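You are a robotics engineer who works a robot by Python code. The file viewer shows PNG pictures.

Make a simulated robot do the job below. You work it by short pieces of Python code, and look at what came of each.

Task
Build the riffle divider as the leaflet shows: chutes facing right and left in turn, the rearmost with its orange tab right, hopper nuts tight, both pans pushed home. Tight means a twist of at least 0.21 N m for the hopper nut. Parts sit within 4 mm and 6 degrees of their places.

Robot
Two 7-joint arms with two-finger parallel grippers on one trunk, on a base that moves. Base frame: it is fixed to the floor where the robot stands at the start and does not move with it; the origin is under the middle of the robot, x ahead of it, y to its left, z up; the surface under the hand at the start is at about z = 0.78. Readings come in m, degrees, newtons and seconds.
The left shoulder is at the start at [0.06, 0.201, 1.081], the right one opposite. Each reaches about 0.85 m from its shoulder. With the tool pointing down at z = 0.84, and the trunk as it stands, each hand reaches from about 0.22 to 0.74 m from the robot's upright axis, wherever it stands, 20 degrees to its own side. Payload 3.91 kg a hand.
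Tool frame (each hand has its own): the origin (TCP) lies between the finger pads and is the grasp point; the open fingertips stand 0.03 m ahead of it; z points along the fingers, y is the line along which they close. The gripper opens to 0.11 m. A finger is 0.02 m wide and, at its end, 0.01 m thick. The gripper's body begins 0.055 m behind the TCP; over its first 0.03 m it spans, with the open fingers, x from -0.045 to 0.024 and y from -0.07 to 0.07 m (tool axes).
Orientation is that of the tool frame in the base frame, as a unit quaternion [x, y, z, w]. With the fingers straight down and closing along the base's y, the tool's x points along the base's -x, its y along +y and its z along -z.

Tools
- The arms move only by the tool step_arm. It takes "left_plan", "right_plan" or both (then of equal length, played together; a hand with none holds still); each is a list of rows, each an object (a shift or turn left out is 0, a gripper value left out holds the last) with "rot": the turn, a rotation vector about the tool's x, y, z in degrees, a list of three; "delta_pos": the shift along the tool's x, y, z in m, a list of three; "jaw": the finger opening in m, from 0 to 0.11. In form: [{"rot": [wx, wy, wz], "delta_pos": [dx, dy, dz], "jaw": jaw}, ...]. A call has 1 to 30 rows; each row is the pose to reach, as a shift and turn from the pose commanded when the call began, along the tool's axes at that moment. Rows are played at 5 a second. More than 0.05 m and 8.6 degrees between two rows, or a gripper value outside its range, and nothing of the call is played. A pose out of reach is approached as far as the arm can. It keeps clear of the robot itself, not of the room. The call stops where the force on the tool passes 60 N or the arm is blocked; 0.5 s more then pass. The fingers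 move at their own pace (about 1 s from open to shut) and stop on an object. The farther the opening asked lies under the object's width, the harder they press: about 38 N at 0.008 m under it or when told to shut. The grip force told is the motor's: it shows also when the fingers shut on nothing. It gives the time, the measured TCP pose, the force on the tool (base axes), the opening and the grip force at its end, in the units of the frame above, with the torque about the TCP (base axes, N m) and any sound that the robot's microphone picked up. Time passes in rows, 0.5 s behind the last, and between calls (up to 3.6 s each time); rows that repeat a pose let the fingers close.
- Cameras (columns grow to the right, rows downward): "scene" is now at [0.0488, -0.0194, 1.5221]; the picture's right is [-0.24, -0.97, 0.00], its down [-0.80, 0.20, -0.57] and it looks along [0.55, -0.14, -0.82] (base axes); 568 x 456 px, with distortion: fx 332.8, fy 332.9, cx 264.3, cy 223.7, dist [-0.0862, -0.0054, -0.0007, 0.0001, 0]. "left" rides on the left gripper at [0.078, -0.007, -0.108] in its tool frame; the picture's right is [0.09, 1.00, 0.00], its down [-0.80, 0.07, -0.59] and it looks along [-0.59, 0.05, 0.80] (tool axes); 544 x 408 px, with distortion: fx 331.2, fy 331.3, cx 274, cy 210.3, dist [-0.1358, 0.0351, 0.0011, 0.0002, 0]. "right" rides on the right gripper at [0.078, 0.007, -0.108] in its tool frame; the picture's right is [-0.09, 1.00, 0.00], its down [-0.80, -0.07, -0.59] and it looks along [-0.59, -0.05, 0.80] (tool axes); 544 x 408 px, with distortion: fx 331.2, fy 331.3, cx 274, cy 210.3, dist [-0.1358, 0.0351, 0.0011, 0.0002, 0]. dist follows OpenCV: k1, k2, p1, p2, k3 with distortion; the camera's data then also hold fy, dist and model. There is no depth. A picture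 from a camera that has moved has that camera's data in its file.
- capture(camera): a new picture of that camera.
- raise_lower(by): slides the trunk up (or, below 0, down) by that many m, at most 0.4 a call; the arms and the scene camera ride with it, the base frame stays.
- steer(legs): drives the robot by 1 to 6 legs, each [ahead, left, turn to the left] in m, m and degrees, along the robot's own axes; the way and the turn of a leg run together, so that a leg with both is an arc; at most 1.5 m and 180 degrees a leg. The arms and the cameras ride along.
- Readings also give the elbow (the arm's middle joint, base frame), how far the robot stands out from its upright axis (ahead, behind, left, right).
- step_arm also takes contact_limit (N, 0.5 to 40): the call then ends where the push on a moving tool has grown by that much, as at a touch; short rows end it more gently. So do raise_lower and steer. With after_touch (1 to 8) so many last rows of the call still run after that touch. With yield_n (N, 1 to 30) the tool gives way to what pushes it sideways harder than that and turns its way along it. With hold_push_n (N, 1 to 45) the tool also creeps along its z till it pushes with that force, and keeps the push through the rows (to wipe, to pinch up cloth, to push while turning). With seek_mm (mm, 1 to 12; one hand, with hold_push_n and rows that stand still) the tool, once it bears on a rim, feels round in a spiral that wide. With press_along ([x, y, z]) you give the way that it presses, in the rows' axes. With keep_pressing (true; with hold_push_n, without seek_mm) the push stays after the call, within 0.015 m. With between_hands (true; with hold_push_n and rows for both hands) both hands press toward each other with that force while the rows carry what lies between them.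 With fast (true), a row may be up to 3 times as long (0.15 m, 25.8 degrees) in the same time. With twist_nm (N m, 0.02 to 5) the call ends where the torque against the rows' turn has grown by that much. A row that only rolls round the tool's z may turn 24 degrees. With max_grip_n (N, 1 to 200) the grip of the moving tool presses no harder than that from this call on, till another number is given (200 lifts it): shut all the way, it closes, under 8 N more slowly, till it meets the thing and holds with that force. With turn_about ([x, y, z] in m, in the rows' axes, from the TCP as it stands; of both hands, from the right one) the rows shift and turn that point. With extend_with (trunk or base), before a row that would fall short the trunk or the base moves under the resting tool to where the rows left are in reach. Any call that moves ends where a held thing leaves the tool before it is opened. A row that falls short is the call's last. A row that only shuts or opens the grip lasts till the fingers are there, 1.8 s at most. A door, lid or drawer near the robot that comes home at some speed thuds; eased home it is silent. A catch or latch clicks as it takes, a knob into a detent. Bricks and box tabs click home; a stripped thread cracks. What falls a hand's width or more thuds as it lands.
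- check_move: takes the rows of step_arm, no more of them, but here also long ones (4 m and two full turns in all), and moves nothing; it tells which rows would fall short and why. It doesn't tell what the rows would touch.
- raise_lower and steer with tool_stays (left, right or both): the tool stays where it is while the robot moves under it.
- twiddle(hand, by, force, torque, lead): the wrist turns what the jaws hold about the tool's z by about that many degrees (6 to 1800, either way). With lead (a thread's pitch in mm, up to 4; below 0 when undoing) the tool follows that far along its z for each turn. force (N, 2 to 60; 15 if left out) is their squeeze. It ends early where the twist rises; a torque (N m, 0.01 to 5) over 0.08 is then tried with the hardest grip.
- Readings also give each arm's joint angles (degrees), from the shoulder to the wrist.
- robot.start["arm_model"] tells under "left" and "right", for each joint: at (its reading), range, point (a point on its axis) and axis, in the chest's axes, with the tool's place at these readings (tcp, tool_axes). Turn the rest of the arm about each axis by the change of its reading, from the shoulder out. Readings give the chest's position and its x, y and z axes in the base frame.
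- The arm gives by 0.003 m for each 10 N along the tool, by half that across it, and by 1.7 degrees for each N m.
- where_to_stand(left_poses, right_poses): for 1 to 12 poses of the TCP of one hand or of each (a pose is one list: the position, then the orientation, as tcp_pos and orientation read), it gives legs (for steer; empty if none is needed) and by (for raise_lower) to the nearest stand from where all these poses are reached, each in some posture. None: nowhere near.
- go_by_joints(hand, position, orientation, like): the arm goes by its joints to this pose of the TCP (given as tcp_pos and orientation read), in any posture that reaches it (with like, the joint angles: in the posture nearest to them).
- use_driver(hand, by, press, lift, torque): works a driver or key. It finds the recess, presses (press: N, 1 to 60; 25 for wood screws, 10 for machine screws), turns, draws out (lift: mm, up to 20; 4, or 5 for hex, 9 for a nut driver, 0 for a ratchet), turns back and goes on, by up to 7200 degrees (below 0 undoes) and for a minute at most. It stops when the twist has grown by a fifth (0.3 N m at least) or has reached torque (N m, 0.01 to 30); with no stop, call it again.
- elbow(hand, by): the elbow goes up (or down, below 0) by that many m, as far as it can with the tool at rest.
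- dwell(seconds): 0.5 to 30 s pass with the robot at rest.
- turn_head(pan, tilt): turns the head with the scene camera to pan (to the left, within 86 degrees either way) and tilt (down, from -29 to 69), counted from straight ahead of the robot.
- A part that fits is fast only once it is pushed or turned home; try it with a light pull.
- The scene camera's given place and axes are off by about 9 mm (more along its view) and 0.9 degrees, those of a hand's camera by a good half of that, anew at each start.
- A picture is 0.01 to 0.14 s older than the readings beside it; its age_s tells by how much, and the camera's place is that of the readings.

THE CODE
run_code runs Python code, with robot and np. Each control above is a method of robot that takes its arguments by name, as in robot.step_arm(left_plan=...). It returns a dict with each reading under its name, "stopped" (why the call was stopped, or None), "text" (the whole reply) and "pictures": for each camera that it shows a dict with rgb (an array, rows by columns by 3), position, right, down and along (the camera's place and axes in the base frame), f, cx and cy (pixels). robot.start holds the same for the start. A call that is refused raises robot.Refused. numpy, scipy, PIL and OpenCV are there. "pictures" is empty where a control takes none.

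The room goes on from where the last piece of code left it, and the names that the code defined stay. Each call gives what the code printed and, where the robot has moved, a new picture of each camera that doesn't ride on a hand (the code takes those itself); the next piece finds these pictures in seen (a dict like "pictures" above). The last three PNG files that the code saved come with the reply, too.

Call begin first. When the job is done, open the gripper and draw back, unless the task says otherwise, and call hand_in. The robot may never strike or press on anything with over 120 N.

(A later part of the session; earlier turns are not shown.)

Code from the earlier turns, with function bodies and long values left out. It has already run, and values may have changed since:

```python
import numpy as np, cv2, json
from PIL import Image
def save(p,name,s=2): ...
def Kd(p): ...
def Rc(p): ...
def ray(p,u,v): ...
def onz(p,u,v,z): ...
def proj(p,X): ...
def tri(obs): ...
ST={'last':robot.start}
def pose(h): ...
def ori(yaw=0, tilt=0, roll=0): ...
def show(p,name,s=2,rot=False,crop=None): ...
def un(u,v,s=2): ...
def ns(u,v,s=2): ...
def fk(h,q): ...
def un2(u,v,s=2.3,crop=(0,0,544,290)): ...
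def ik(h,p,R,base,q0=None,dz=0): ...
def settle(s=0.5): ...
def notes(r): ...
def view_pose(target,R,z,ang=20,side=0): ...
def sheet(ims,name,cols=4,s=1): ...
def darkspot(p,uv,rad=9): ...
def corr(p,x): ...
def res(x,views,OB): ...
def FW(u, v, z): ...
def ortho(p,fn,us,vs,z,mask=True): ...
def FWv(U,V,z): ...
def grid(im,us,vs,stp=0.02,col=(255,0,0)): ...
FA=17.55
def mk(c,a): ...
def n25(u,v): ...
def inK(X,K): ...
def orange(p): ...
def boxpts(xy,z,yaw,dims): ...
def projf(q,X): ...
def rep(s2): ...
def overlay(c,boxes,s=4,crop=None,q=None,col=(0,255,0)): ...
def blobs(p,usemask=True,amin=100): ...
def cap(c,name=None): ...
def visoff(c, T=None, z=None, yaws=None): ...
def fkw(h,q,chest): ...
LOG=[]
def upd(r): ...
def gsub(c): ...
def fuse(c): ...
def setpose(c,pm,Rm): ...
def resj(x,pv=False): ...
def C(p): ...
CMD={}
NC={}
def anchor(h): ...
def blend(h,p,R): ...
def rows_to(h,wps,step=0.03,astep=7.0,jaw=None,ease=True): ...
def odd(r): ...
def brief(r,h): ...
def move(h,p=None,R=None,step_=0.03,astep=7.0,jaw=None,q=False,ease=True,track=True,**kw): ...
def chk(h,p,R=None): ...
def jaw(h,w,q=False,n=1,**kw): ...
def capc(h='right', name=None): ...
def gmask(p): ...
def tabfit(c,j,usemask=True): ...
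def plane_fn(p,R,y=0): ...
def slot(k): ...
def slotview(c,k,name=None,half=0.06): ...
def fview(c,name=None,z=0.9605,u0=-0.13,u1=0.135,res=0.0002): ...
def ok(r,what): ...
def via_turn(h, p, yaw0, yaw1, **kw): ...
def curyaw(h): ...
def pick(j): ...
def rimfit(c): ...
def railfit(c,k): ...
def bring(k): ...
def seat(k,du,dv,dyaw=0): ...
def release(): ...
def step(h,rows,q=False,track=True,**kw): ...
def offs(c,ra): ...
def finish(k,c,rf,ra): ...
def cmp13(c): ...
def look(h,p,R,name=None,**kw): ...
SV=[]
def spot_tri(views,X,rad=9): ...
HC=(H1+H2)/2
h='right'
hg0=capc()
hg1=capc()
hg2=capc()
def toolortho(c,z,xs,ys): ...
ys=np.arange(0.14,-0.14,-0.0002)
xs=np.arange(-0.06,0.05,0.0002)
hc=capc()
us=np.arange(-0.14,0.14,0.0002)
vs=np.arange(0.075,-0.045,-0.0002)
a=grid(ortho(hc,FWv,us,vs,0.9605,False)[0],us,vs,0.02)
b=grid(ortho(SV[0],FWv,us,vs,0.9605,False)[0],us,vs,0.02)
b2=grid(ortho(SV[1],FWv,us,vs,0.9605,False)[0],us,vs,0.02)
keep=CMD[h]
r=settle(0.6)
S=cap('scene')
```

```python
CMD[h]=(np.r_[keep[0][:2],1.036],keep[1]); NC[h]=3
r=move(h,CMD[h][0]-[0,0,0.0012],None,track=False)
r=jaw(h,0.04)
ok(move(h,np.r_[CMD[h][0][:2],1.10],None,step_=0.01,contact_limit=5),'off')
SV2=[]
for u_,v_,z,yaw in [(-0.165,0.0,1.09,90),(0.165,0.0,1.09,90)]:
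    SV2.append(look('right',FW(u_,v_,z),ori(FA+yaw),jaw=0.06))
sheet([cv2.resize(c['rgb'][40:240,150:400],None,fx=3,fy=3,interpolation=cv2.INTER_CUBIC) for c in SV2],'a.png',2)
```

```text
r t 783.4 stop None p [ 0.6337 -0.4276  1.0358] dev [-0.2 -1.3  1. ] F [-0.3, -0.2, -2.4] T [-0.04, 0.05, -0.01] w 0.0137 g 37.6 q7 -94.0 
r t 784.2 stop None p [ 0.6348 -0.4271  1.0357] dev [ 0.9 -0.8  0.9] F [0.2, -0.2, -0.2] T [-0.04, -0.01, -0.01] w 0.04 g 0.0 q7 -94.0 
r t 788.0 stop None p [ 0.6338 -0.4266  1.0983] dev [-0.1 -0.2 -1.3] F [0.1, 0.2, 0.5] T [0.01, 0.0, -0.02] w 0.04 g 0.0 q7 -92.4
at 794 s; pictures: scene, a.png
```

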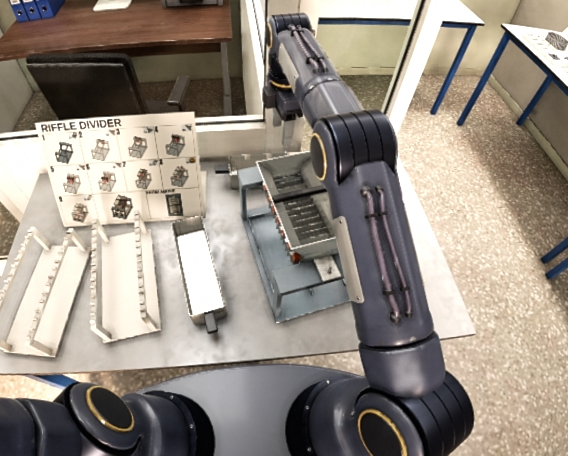

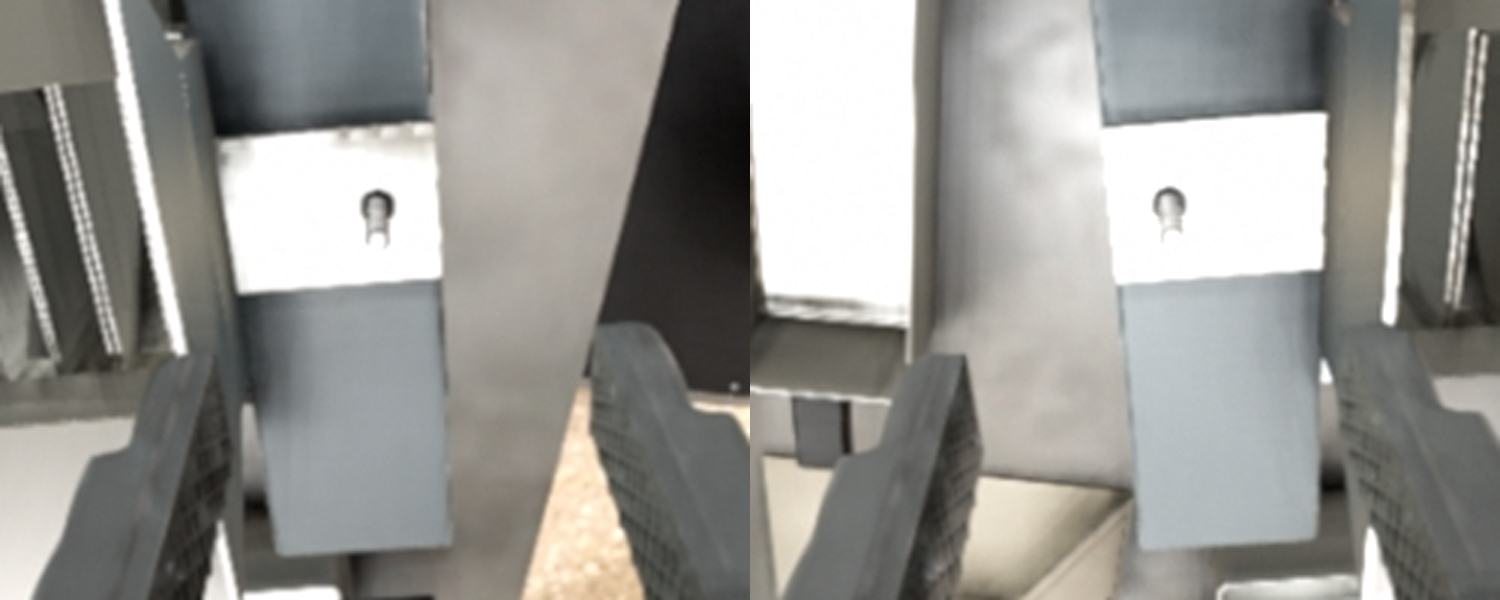

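```python
p,R=hg0['est']
def fn(U,V,_):
    X=R.apply(np.stack([np.full(U.size,0.01),U.ravel(),V.ravel()],1))+p
    return X[:,0].reshape(U.shape),X[:,1].reshape(U.shape),X[:,2].reshape(U.shape)
us=np.arange(-0.06,0.06,0.00015); vs=np.arange(-0.05,0.04,0.00015)
Image.fromarray(grid(ortho(hg0,fn,us,vs,0,False)[0],us,vs,0.01)).save('a.png')
NA=np.array([0.5226,-0.6988]); NB=np.array([0.4383,-0.6485])
via_turn(h,[0.60,-0.62,1.11],curyaw(h),40,jaw=0.06)
via_turn(h,np.r_[NA+[-0.0,-0.0],1.03],curyaw(h),FA,jaw=0.05)
print(chk(h,np.r_[NA,0.815],ori(FA)))
ok(move(h,np.r_[NA,0.86],ori(FA),step_=0.02),'pre'); settle(0.6); n0=capc()
def XY(U,V,z): return U,V,z
def nutview(c,xy,z,half=0.03):
    us=np.arange(xy[0]-half,xy[0]+half,0.0001); vs=np.arange(xy[1]+half,xy[1]-half,-0.0001)
    return grid(ortho(c,XY,us,vs,z,False)[0],us,vs,0.01)
sheet([nutview(n0,NA,0.7955),nutview(n0,NA,0.782)],'b.png',2); show(n0,'c.png',2,False,(0,0,544,280))
```

```text
every row is in reach
r t 802.4 stop None p [ 0.5228 -0.6994  0.8598] dev [ 0.2 -0.5 -0.2] F [0.4, -0.2, 0.1] T [-0.01, -0.02, 0.0] w 0.0499 g 0.1 q7 -64.2
at 803 s; pictures: scene, a.png, b.png, c.png
```

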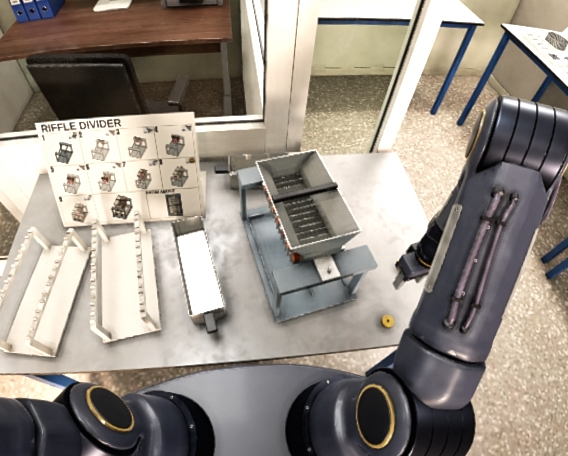

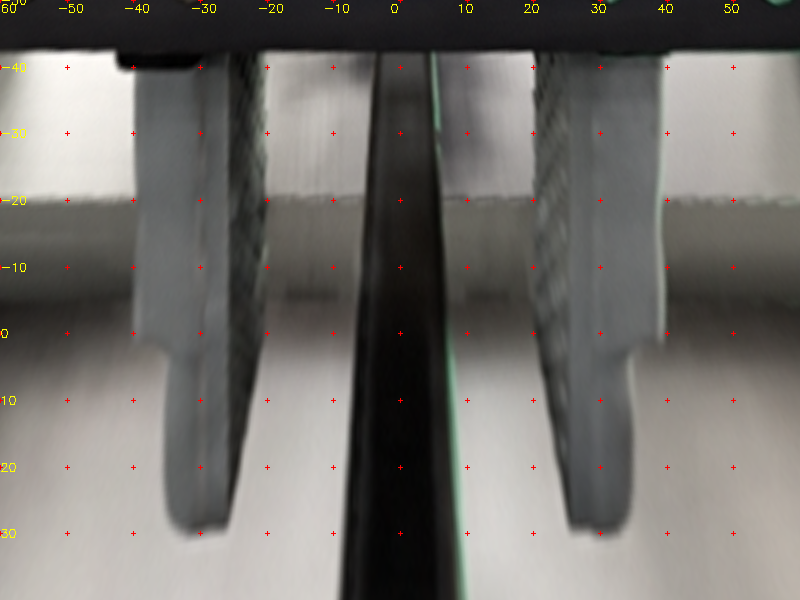

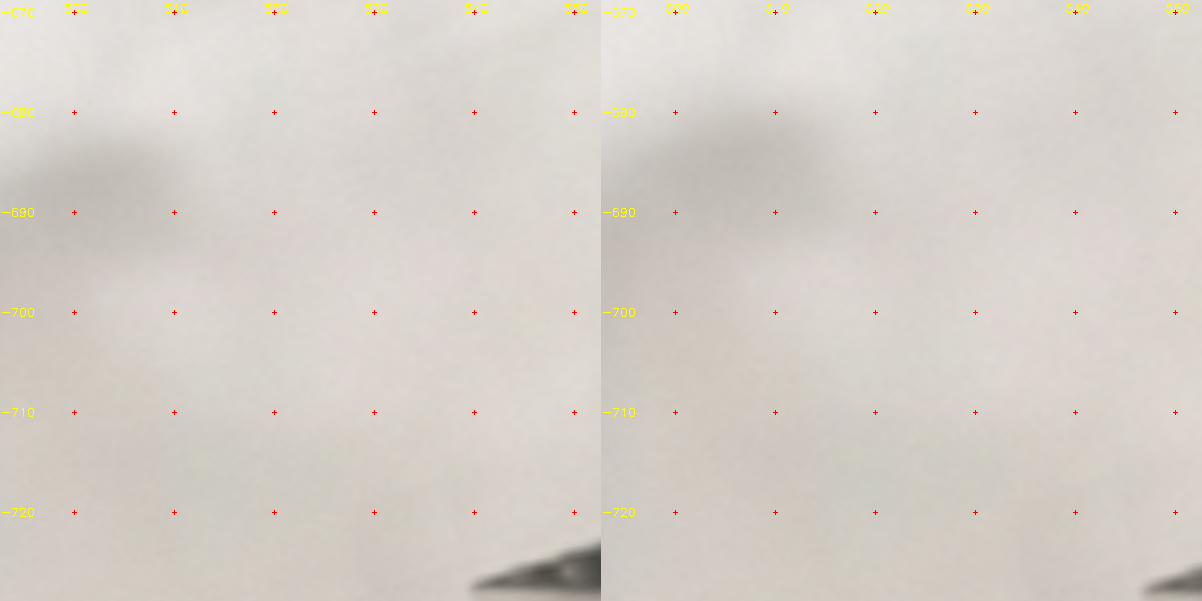

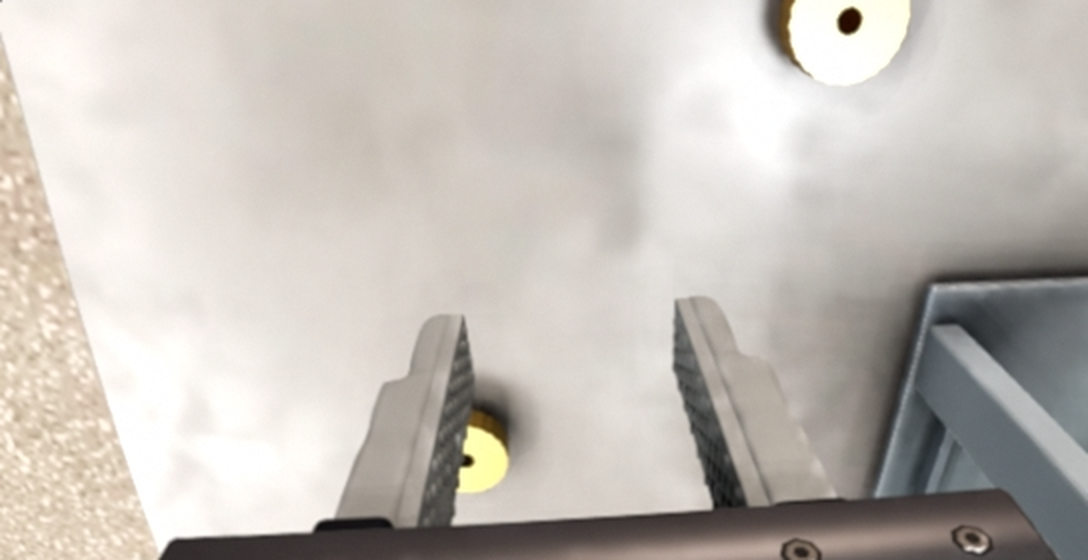

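```python
print(onz(C(n0),232.5,230,0.7955),onz(C(n0),424,10,0.7955),n0['raw']['position'],n0['position'],n0['age_s'])
for l in LOG[-14:]: print(l['time'],l['right_tcp_pos'],l['right_wrist_force'],l['right_joint angles'],l['stopped'],[ (k,l[k]) for k in l if 'sound' in k or 'heard' in k])
n1=look(h,np.r_[NA+[-0.04,0],1.02],ori(FA),jaw=0.11); show(n1,'a.png',2,False,(0,0,544,280))
```

```text
[ 0.5961 -0.7179  0.7955] [ 0.4373 -0.6489  0.7955] [ 0.4464 -0.7172  0.9679] [ 0.4462 -0.7161  0.9688] 0.027
778.6 [0.635, -0.4259, 1.0609] [-0.3, -0.2, -3.4] [-34.0, 37.6, -31.5, 88.8, -1.4, 60.6, -93.7] None []
782.4 [0.6335, -0.4276, 1.036] [0.6, 0.1, -3.2] [-32.3, 39.6, -30.6, 90.5, -1.1, 56.6, -94.0] stopped in row 16 (right hand): the force on the tool changed by as much as was asked; the commanded pose now lies on the row's line, as far along as the tool got []
783.0 [0.6336, -0.4275, 1.0361] [-0.4, -0.4, -3.8] [-32.3, 39.7, -30.6, 90.5, -1.1, 56.6, -94.0] None []
783.4 [0.6337, -0.4276, 1.0358] [-0.3, -0.2, -2.4] [-32.3, 39.7, -30.5, 90.5, -1.1, 56.5, -94.0] None []
784.2 [0.6348, -0.4271, 1.0357] [0.2, -0.2, -0.2] [-32.2, 39.8, -30.5, 90.5, -1.1, 56.5, -94.0] None []
788.0 [0.6338, -0.4266, 1.0983] [0.1, 0.2, 0.5] [-34.8, 34.6, -30.7, 85.6, -3.3, 66.7, -92.4] None []
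790.0 [0.4776, -0.4765, 1.09] [0.4, 0.5, 0.6] [-47.7, 8.3, -35.0, 119.9, -17.4, 58.9, -79.6] None []
790.6 [0.4781, -0.4763, 1.09] [0.2, 0.0, 0.5] [-47.6, 8.5, -35.0, 119.7, -17.3, 59.1, -79.7] None []
793.6 [0.7927, -0.3756, 1.0896] [1.1, -0.4, 0.0] [-18.9, 66.7, -25.3, 27.1, 3.2, 91.2, -94.4] None []
794.2 [0.7928, -0.3756, 1.0896] [0.5, 0.4, -1.1] [-18.9, 66.7, -25.3, 27.2, 3.2, 91.1, -94.4] None []
797.3 [0.6008, -0.6205, 1.1084] [0.4, 0.5, -0.5] [-29.7, 23.9, -52.3, 92.4, -0.1, 65.6, -53.4] None []
799.8 [0.5235, -0.6981, 1.0285] [0.1, -0.2, -0.2] [-21.1, 21.5, -59.6, 108.4, 3.0, 48.5, -48.6] None []
802.4 [0.5228, -0.6994, 0.8598] [0.4, -0.2, 0.1] [6.8, 42.9, -37.3, 110.3, 21.0, 22.8, -64.2] None []
803.0 [0.5229, -0.6995, 0.8599] [0.1, -0.2, -0.1] [6.8, 42.9, -37.3, 110.3, 21.0, 22.8, -64.2] None []
at 806 s; pictures: scene, a.png
```

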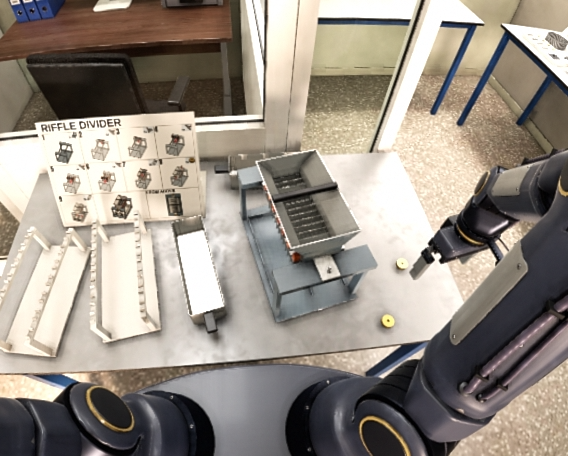

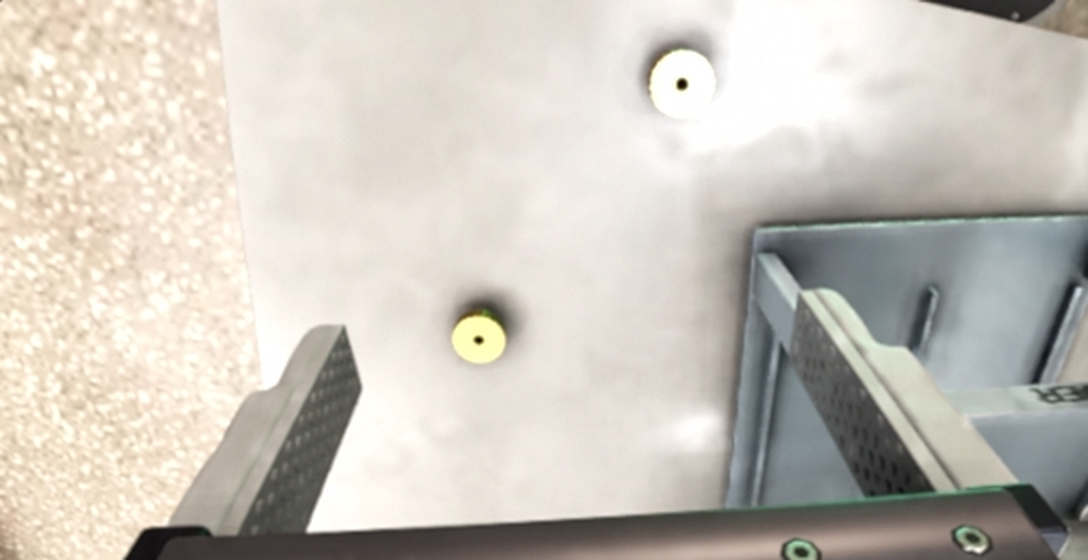

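```python
s_=darkspot(n1,(239,170),5); NA=onz(C(n1),*s_,0.7955)[:2]; print(NA)
ok(move(h,np.r_[NA,1.0],ori(FA),jaw=0.05),'over')
ok(move(h,np.r_[NA,0.85],ori(FA),step_=0.02),'pre'); settle(0.6); n0=capc()
def nutfit(c,xy,z,half=0.022):
    us=np.arange(xy[0]-half,xy[0]+half,0.0001); vs=np.arange(xy[1]+half,xy[1]-half,-0.0001)
    g=ortho(c,XY,us,vs,z,False)[0].astype(np.float32)[...,:2].mean(2)
    dog=cv2.GaussianBlur(g,(0,0),45)-cv2.GaussianBlur(g,(0,0),14); n=len(us)//2; w=dog[n-70:n+70,n-70:n+70]
    j,i=np.unravel_index(w.argmax(),w.shape); j+=n-70; i+=n-70
    W=g[j-45:j+46,i-45:i+46]; m=W<(W.min()+np.median(np.r_[W[0],W[-1],W[:,0],W[:,-1]]))/2; yy,xx=np.nonzero(m)
    return np.array([us[i]+(xx.mean()-45)*0.0001,vs[j]-(yy.mean()-45)*0.0001]),2*np.sqrt(m.sum()/np.pi)*0.1
t,dia=nutfit(n0,NA,0.7955); print(t,dia,tri([(C(n1),*s_),(C(n0),*projf(C(n0),np.r_[t,0.7955]))]))
sheet([nutview(n0,NA,0.7955),nutview(n0,NA,0.782)],'b.png',2)
```

```text
[ 0.5963 -0.7179]
r t 807.2 stop None p [ 0.5969 -0.718   0.9987] dev [ 0.6 -0.1 -1.1] F [0.4, -0.7, -0.1] T [0.0, 0.0, 0.0] w 0.0501 g 0.1 q7 -54.0 
r t 809.6 stop None p [ 0.5971 -0.7191  0.8509] dev [ 0.7 -1.   0.8] F [-0.3, -0.8, -0.6] T [0.01, 0.02, -0.03] w 0.0501 g 0.1 q7 -61.4 
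[ 0.5962 -0.7177] 5.876245098123258 (array([ 0.5957, -0.7179,  0.7966]), [0.0, 0.0])
at 810 s; pictures: scene, b.png
```

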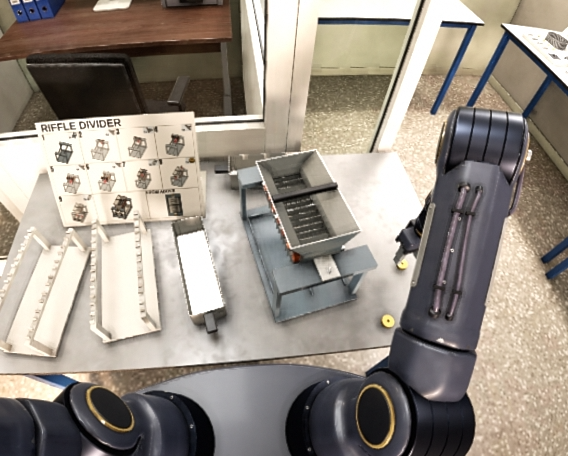

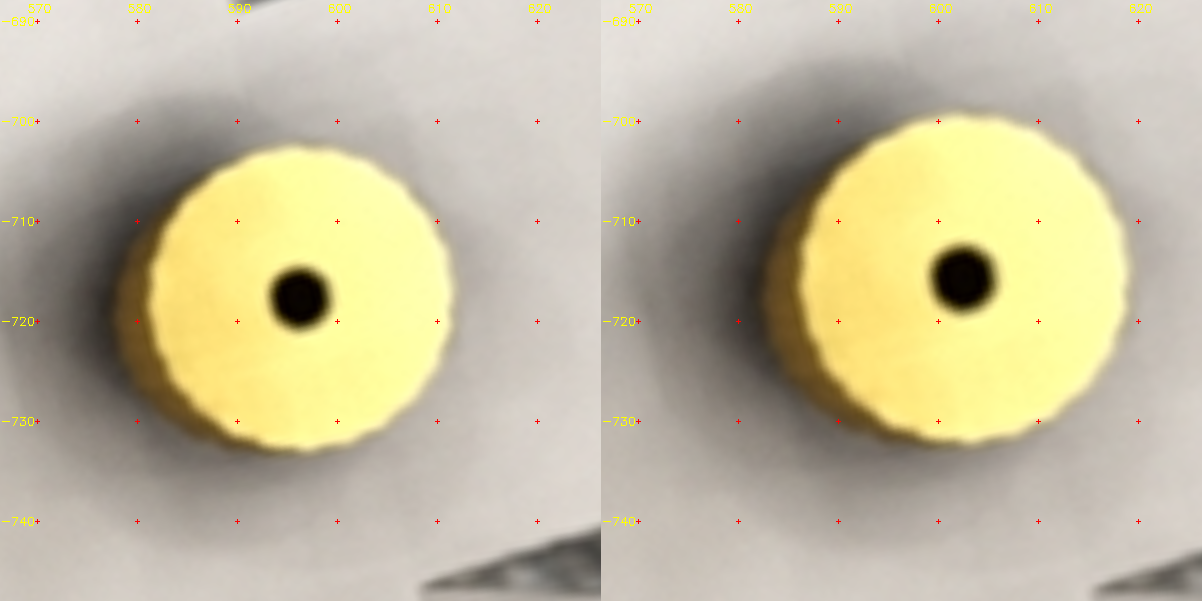

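```python
def grabnut(t,yaw):
    ok(move(h,np.r_[t,0.815],ori(yaw),step_=0.004,jaw=0.042,contact_limit=3,track=False),'down'); settle(0.5)
    c=capc(); t2,dia=nutfit(c,t,0.796); d=(t2-t)*1000; print('off',d,dia)
    if 0.5<np.linalg.norm(d)<3: ok(move(h,np.r_[t2,0.815],None,contact_limit=3,track=False,q=True),'trim')
    r=jaw(h,0.0,max_grip_n=25); settle(0.5); c1_=capc()
    ok(move(h,CMD[h][0]+[0,0,0.03],None,step_=0.008,track=False),'lift'); settle(0.5); c2_=capc()
    out=[]
    for c in(c1_,c2_):
        p,R=c['est']; t3,dia=nutfit(c,p[:2],p[2]-0.019); out.append(R.inv().apply(np.r_[t3-p[:2],0])); print('in hand',out[-1]*1000,dia)
    return c1_,c2_,out[-1]
g1,g2,NOFF=grabnut(t,FA)
sheet([cv2.resize(c['rgb'][100:260,190:370],None,fx=4,fy=4,interpolation=cv2.INTER_CUBIC) for c in(g1,g2)],'a.png',2)
```

```text
r t 812.8 stop None p [ 0.5964 -0.7167  0.8155] dev [0.2 1.  0.5] F [-0.6, 0.0, 0.3] T [-0.02, 0.02, -0.01] w 0.0423 g 0.1 q7 -62.2 
off [ 0.3001 -1.395 ] 6.072315638661277
r t 815.3 stop None p [ 0.5965 -0.717   0.8156] dev [0.  2.1 0.6] F [-0.2, 0.3, -0.9] T [-0.02, -0.02, 0.0] w 0.0285 g 21.8 q7 -62.2 
r t 817.3 stop None p [ 0.596  -0.7192  0.8453] dev [-0.5 -0.1  0.3] F [0.0, 0.0, 0.3] T [-0.01, 0.0, -0.02] w 0.0285 g 22.3 q7 -61.0 
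in hand [ 0.4861 -0.2879  0.    ] 5.977215206537963
in hand [ 0.4847 -0.2715  0.    ] 6.057620298373561
at 818 s; pictures: scene, a.png
```

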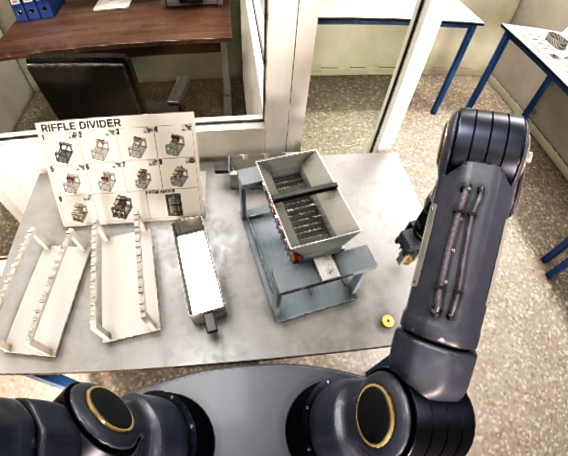

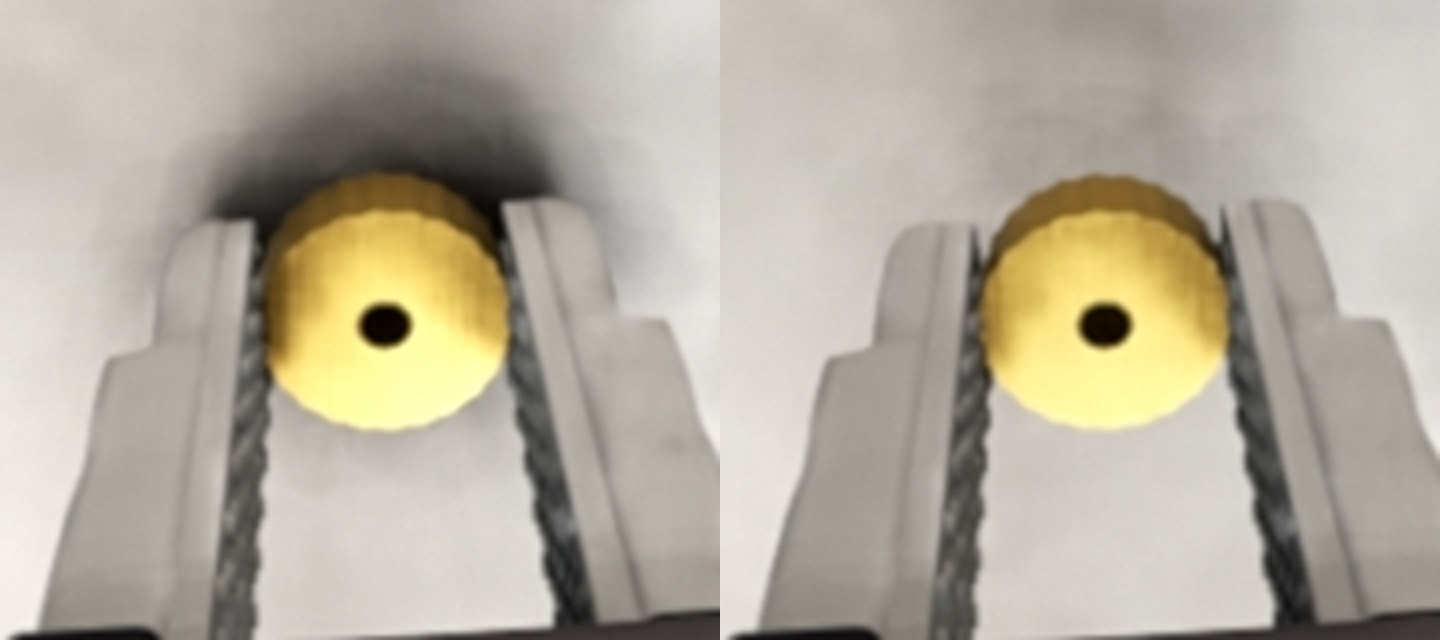

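```python
ok(move(h,np.r_[CMD[h][0][:2],1.10],None,step_=0.03,q=True),'up')
via_turn(h,FW(0.160,-0.06,1.09),curyaw(h),FA+90)
ok(move(h,FW(0.1602,0.0004,1.08),ori(FA+90),step_=0.015),'over')
ok(move(h,FW(0.1602,0.0004,1.056),ori(FA+90),step_=0.004,contact_limit=3),'hover'); settle(0.6); c=capc()
print((inK(c['fused'][0],FWv)-inK(c['est'][0],FWv))*1000)
def studview(c,u0,name):
    us=np.arange(-0.02,0.02,0.00007)+u0; vs=np.arange(0.02,-0.03,-0.00007)
    sheet([grid(ortho(c,FWv,us,vs,z,False)[0],us,vs,0.005) for z in(0.986,0.966)],name,2)
studview(c,0.16,'a.png')
```

```text
r t 825.9 stop None p [ 0.7872 -0.3774  1.0803] dev [-0.1 -0.3  0.3] F [0.5, 0.4, 0.1] T [0.0, -0.03, -0.01] w 0.0285 g 22.2 q7 -94.4 
r t 827.8 stop None p [ 0.788  -0.3775  1.0575] dev [ 0.6 -0.4  1.3] F [-0.3, -0.6, 0.1] T [-0.02, -0.01, 0.02] w 0.0285 g 22.2 q7 -94.5 
[-0.036  -1.0899  0.9022]
at 828 s; pictures: scene, a.png
```

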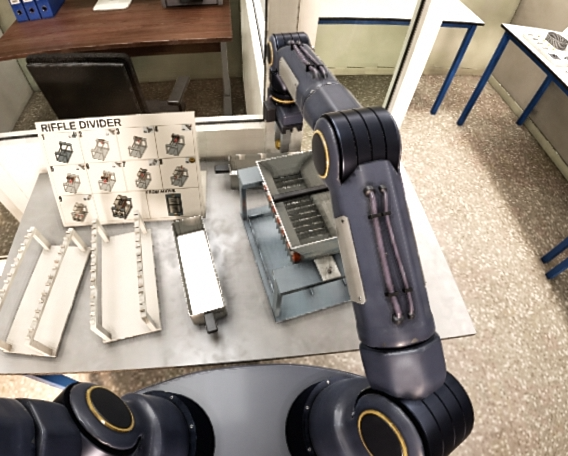

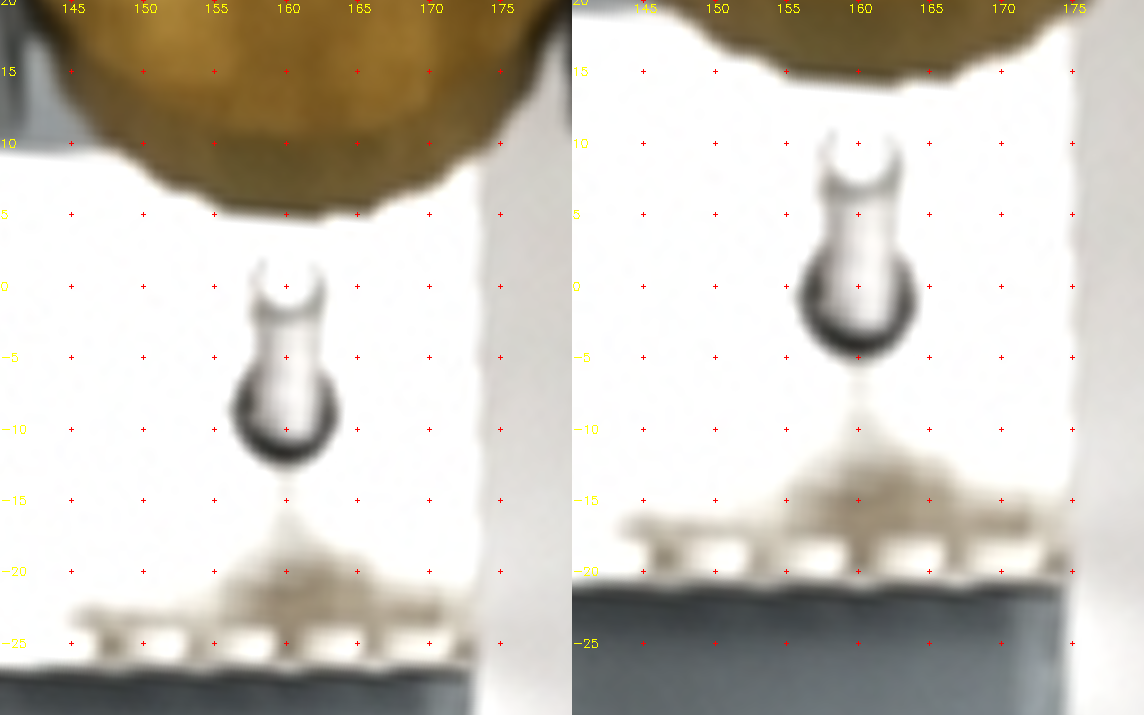

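```python
ok(move(h,FW(0.1599,0.0009,1.028),ori(FA+90),step_=0.004,contact_limit=3,track=False),'near')
keep=CMD[h]
r=move(h,FW(0.1599,0.0009,1.008),ori(FA+90),step_=0.001,contact_limit=2.5,track=False,ease=False)
r=settle(0.6); print(r['right_wrist_force'],r['right_torque'],inK(pose(h)[0],FWv))
if r is not None: CMD[h]=(np.r_[keep[0][:2],pose(h)[0][2]],keep[1]); NC[h]=3
c=capc(); show(c,'a.png',5,False,(190,70,370,240))
```

```text
r t 830.6 stop None p [ 0.7859 -0.3757  1.029 ] dev [-1.  1.  1.] F [0.7, 0.5, -0.8] T [-0.01, 0.0, 0.0] w 0.0285 g 22.3 q7 -95.5 
r t 835.2 stop None p [ 0.7867 -0.3762  1.0091] dev [-0.2  0.5  1.1] F [-0.8, -0.5, -0.5] T [-0.02, 0.02, -0.01] w 0.0285 g 22.8 q7 -95.5 
[-0.3, -1.0, -0.9] [-0.05, 0.01, -0.04] [0.1599 0.0014 1.0092]
at 836 s; pictures: scene, a.png
```

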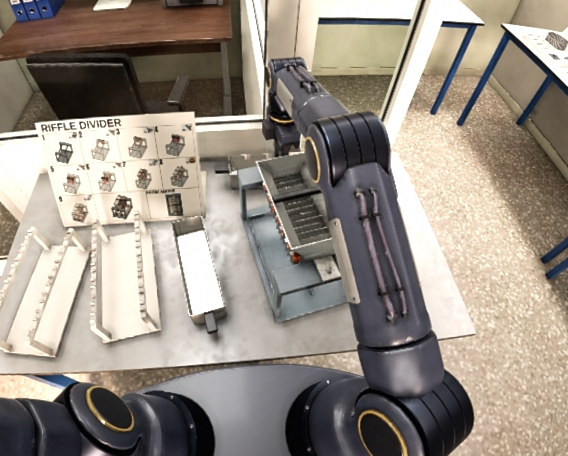

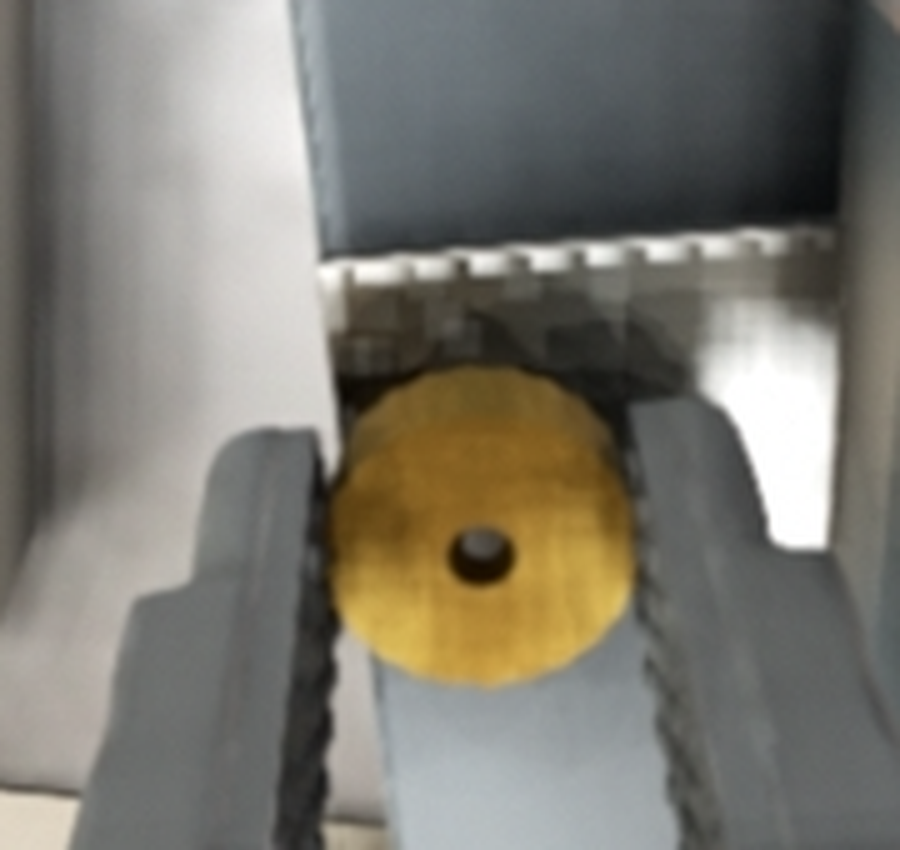

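```python
keep=CMD[h]
r=move(h,np.r_[CMD[h][0][:2],0.997],None,step_=0.001,contact_limit=2.5,track=False,ease=False)
r=settle(0.6); print(r['right_wrist_force'],r['right_torque'],inK(pose(h)[0],FWv))
CMD[h]=(np.r_[keep[0][:2],pose(h)[0][2]],keep[1]); NC[h]=3
c=capc(); show(c,'a.png',5,False,(190,70,370,240))
```

```text
r t 837.6 stop stopped in row 7 (right hand): the force on the tool changed by as much as was asked; the commanded pose now lies on the row's line, as far along as the tool got p [ 0.7878 -0.3766  1.0056] dev [0. 0. 0.] F [-0.2, -0.3, -0.3] T [-0.04, -0.03, -0.01] w 0.0285 g 22.7 q7 -95.5 
[0.1, -2.4, -0.1] [-0.06, -0.01, 0.0] [0.1608 0.0007 1.0056]
at 838 s; pictures: scene, a.png
```

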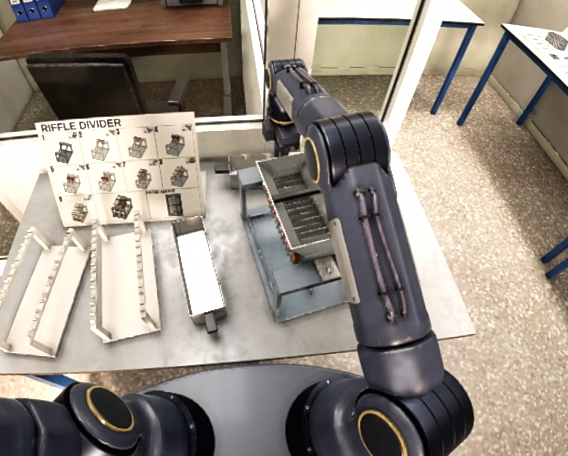

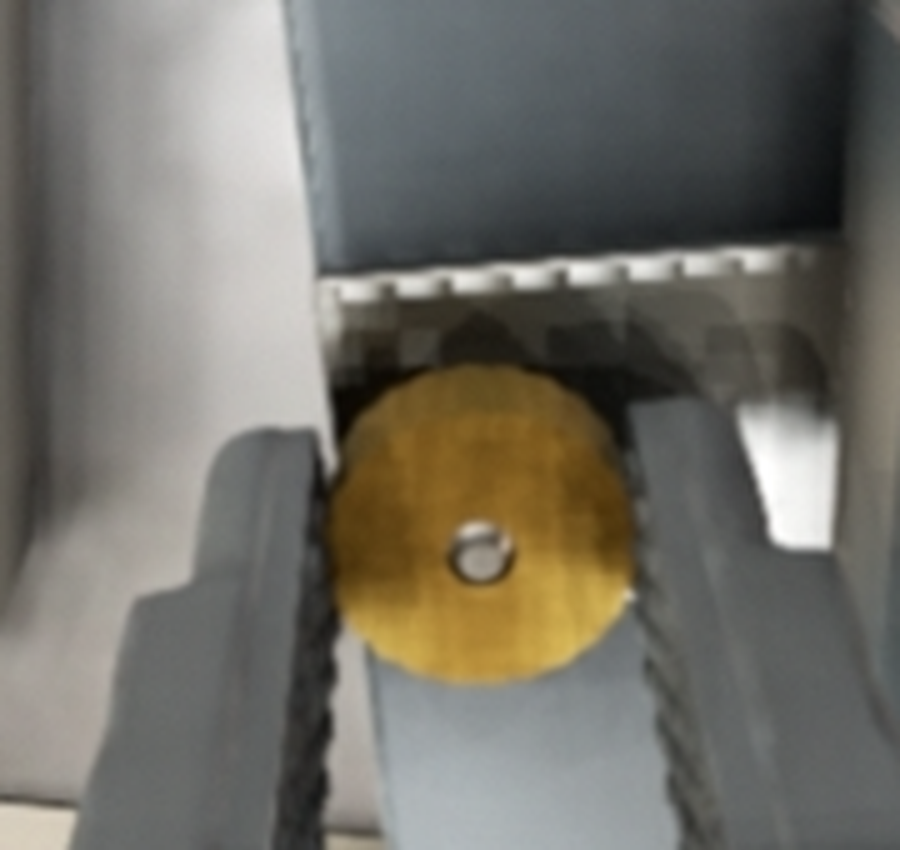

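```python
keep=CMD[h]
def fkz(): 
    r=ST['last']; return fkw('right',r['right_joint angles'],(r['chest position'],r['chest axes']))[0]
print(fkz())
r=step(h,[{'rot':[0,0,15.0*i]} for i in range(1,17)],hold_push_n=3,twist_nm=0.15)
r=settle(0.6); print(r['right_wrist_force'],r['right_torque'],inK(pose(h)[0],FWv),fkz())
c=capc(); show(c,'a.png',5,False,(190,70,370,240))
```

```text
[ 0.7848 -0.3764  1.0063]
r t 841.9 stop None p [ 0.7867 -0.3768  1.0052] dev [0. 0. 0.] F [-0.3, -1.3, 1.3] T [0.01, -0.01, 0.02] w 0.0285 g 22.4 q7 134.6 
[0.3, -0.7, 2.4] [0.0, -0.01, -0.01] [0.1597 0.0008 1.0052] [ 0.7846 -0.3768  1.0049]
at 842 s; pictures: scene, a.png
```

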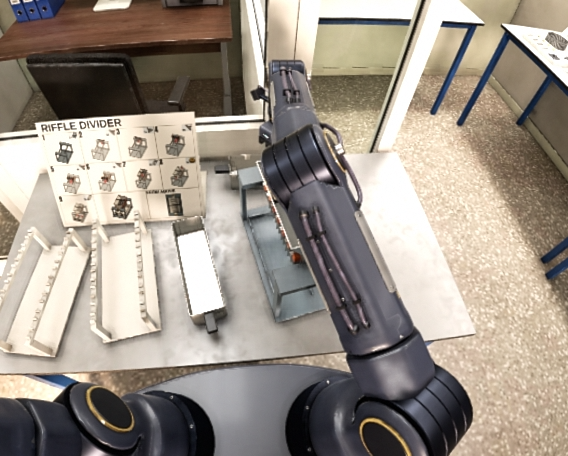

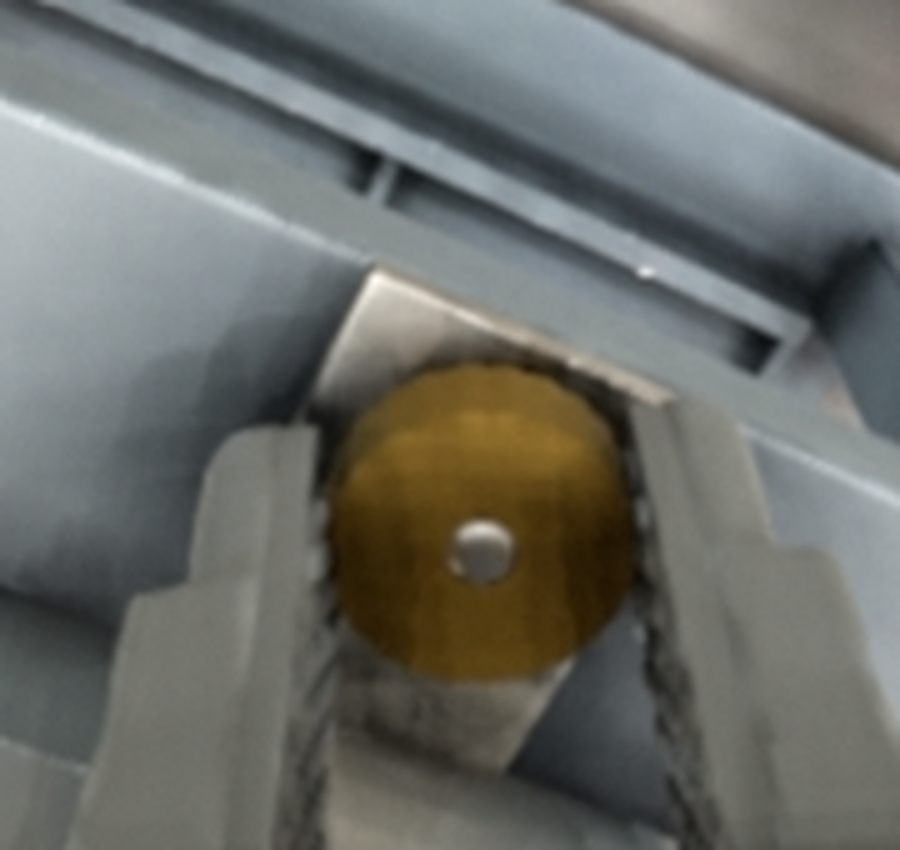

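```python
r=jaw(h,0.037,max_grip_n=200)
r=step(h,[{'rot':[0,0,-18.75*i]} for i in range(1,9)])
r=settle(0.5); c=capc(); print(fkz()); ims=[c]
r=upd(robot.twiddle(hand='right',by=720,force=15,lead=1.0)); anchor(h); brief(r,h); print(fkz())
r=settle(0.5); c=capc(); ims.append(c)
sheet([cv2.resize(c['rgb'][70:240,190:370],None,fx=4,fy=4,interpolation=cv2.INTER_CUBIC) for c in ims],'a.png',2)
```

```text
r t 843.2 stop None p [ 0.7862 -0.377   1.0024] dev [-0.5 -0.2 -2.8] F [1.1, 0.6, -1.1] T [0.0, -0.02, 0.02] w 0.0375 g 0.0 q7 134.5 
r t 845.3 stop None p [ 0.7865 -0.3764  1.0034] dev [-0.1  0.2 -0.9] F [-0.4, -1.1, -0.7] T [0.01, -0.02, -0.02] w 0.0375 g 0.1 q7 -8.4 
[ 0.7863 -0.3769  1.0044]
r t 893.2 stop None p [ 0.7874 -0.376   1.0019] dev [0. 0. 0.] F [0.0, 0.2, -0.5] T [0.01, 0.02, -0.02] w 0.0446 g 0.0 q7 -0.3 
[ 0.7869 -0.3779  1.0025]
at 894 s; pictures: scene, a.png
```

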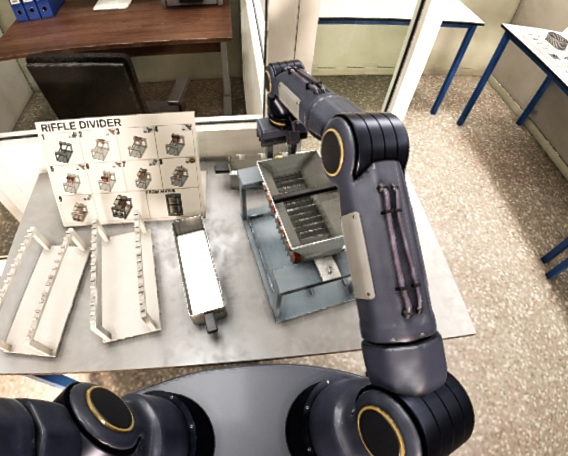

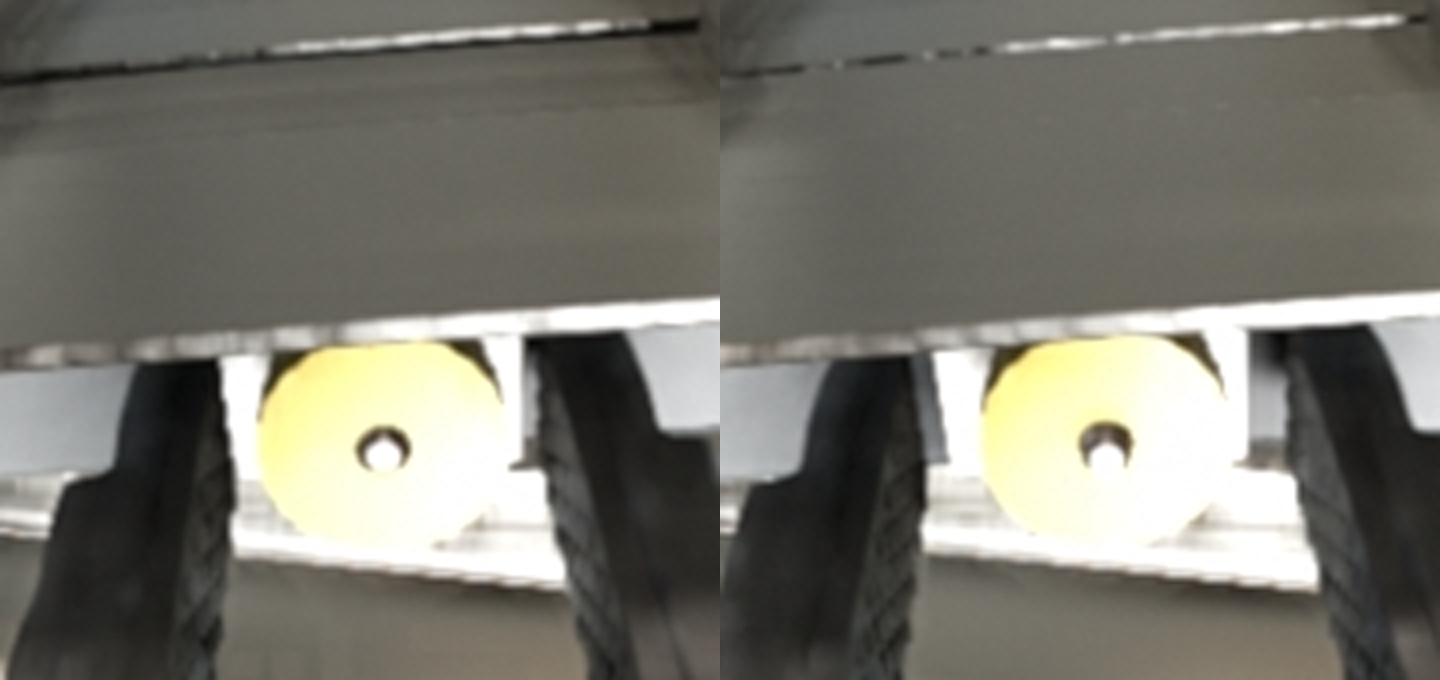

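```python
BASEKEYS=set(robot.start.keys())
def extra(r): return [l for l in r['text'].split('\n') if l.split(':')[0] not in BASEKEYS and 'allow a turn' not in l]
odd=extra
print([ {k:v for k,v in l.items() if k not in BASEKEYS} for l in LOG[-2:]])
r=upd(robot.twiddle(hand='right',by=1800,force=15,lead=1.0,torque=0.30)); anchor(h); brief(r,h); print(fkz())
r=settle(0.5); c=capc(); ims.append(c)
sheet([cv2.resize(c['rgb'][70:240,190:370],None,fx=4,fy=4,interpolation=cv2.INTER_CUBIC) for c in ims[-2:]],'a.png',2)
```

```text
[{"left joints allow a turn about the tool's z of": [90.0, -260.0], "right joints allow a turn about the tool's z of": [190.0, -180.0], 'right hand out of reach, approached as far as the arm can': 'row 5 (row 5: joint 6 at its end (1 is at the shoulder); short by 0.006 m and 0.0 degrees)', 'left_mean force': [-0.01, -0.19, -0.2], 'right_mean force': [-0.28, -0.18, 0.08], 'stopped in row 10 (right hand)': "the force on the tool changed by as much as was asked; the commanded pose now lies on the row's line, as far along as the tool got", 'stopped in row 9 (right hand)': "the force on the tool changed by as much as was asked; the commanded pose now lies on the row's line, as far along as the tool got", 'stopped in row 16 (right hand)': "the force on the tool changed by as much as was asked; the commanded pose now lies on the row's line, as far along as the tool got", 'stopped in row 7 (right hand)': "the force on the tool changed by as much as was asked; the commanded pose now lies on the row's line, as far along as the tool got", 'fingers rolled': 720.0, 'strokes': 6}, {"left joints allow a turn about the tool's z of": [90.0, -260.0], "right joints allow a turn about the tool's z of": [190.0, -180.0], 'right hand out of reach, approached as far as the arm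 can': 'row 5 (row 5: joint 6 at its end (1 is at the shoulder); short by 0.006 m and 0.0 degrees)', 'left_mean force': [-0.09, -0.09, -0.12], 'right_mean force': [0.27, -0.05, -0.09], 'stopped in row 10 (right hand)': "the force on the tool changed by as much as was asked; the commanded pose now lies on the row's line, as far along as the tool got", 'stopped in row 9 (right hand)': "the force on the tool changed by as much as was asked; the commanded pose now lies on the row's line, as far along as the tool got", 'stopped in row 16 (right hand)': "the force on the tool changed by as much as was asked; the commanded pose now lies on the row's line, as far along as the tool got", 'stopped in row 7 (right hand)': "the force on the tool changed by as much as was asked; the commanded pose now lies on the row's line, as far along as the tool got", 'fingers rolled': 720.0, 'strokes': 6}]
r t 963.6 stop the twist at the wrist rose to the torque asked for p [ 0.787  -0.3764  1.0026] dev [0. 0. 0.] F [0.4, -0.2, 0.1] T [-0.02, 0.0, -0.03] w 0.0446 g 0.1 q7 45.6 ['left_mean force: [-0.01, -0.06, -0.02]', 'right_mean force: [-0.15, -0.22, -0.28]', 'fingers rolled: 945.0', 'strokes: 8']
[ 0.7873 -0.3779  1.0036]
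at 964 s; pictures: scene, a.png
```

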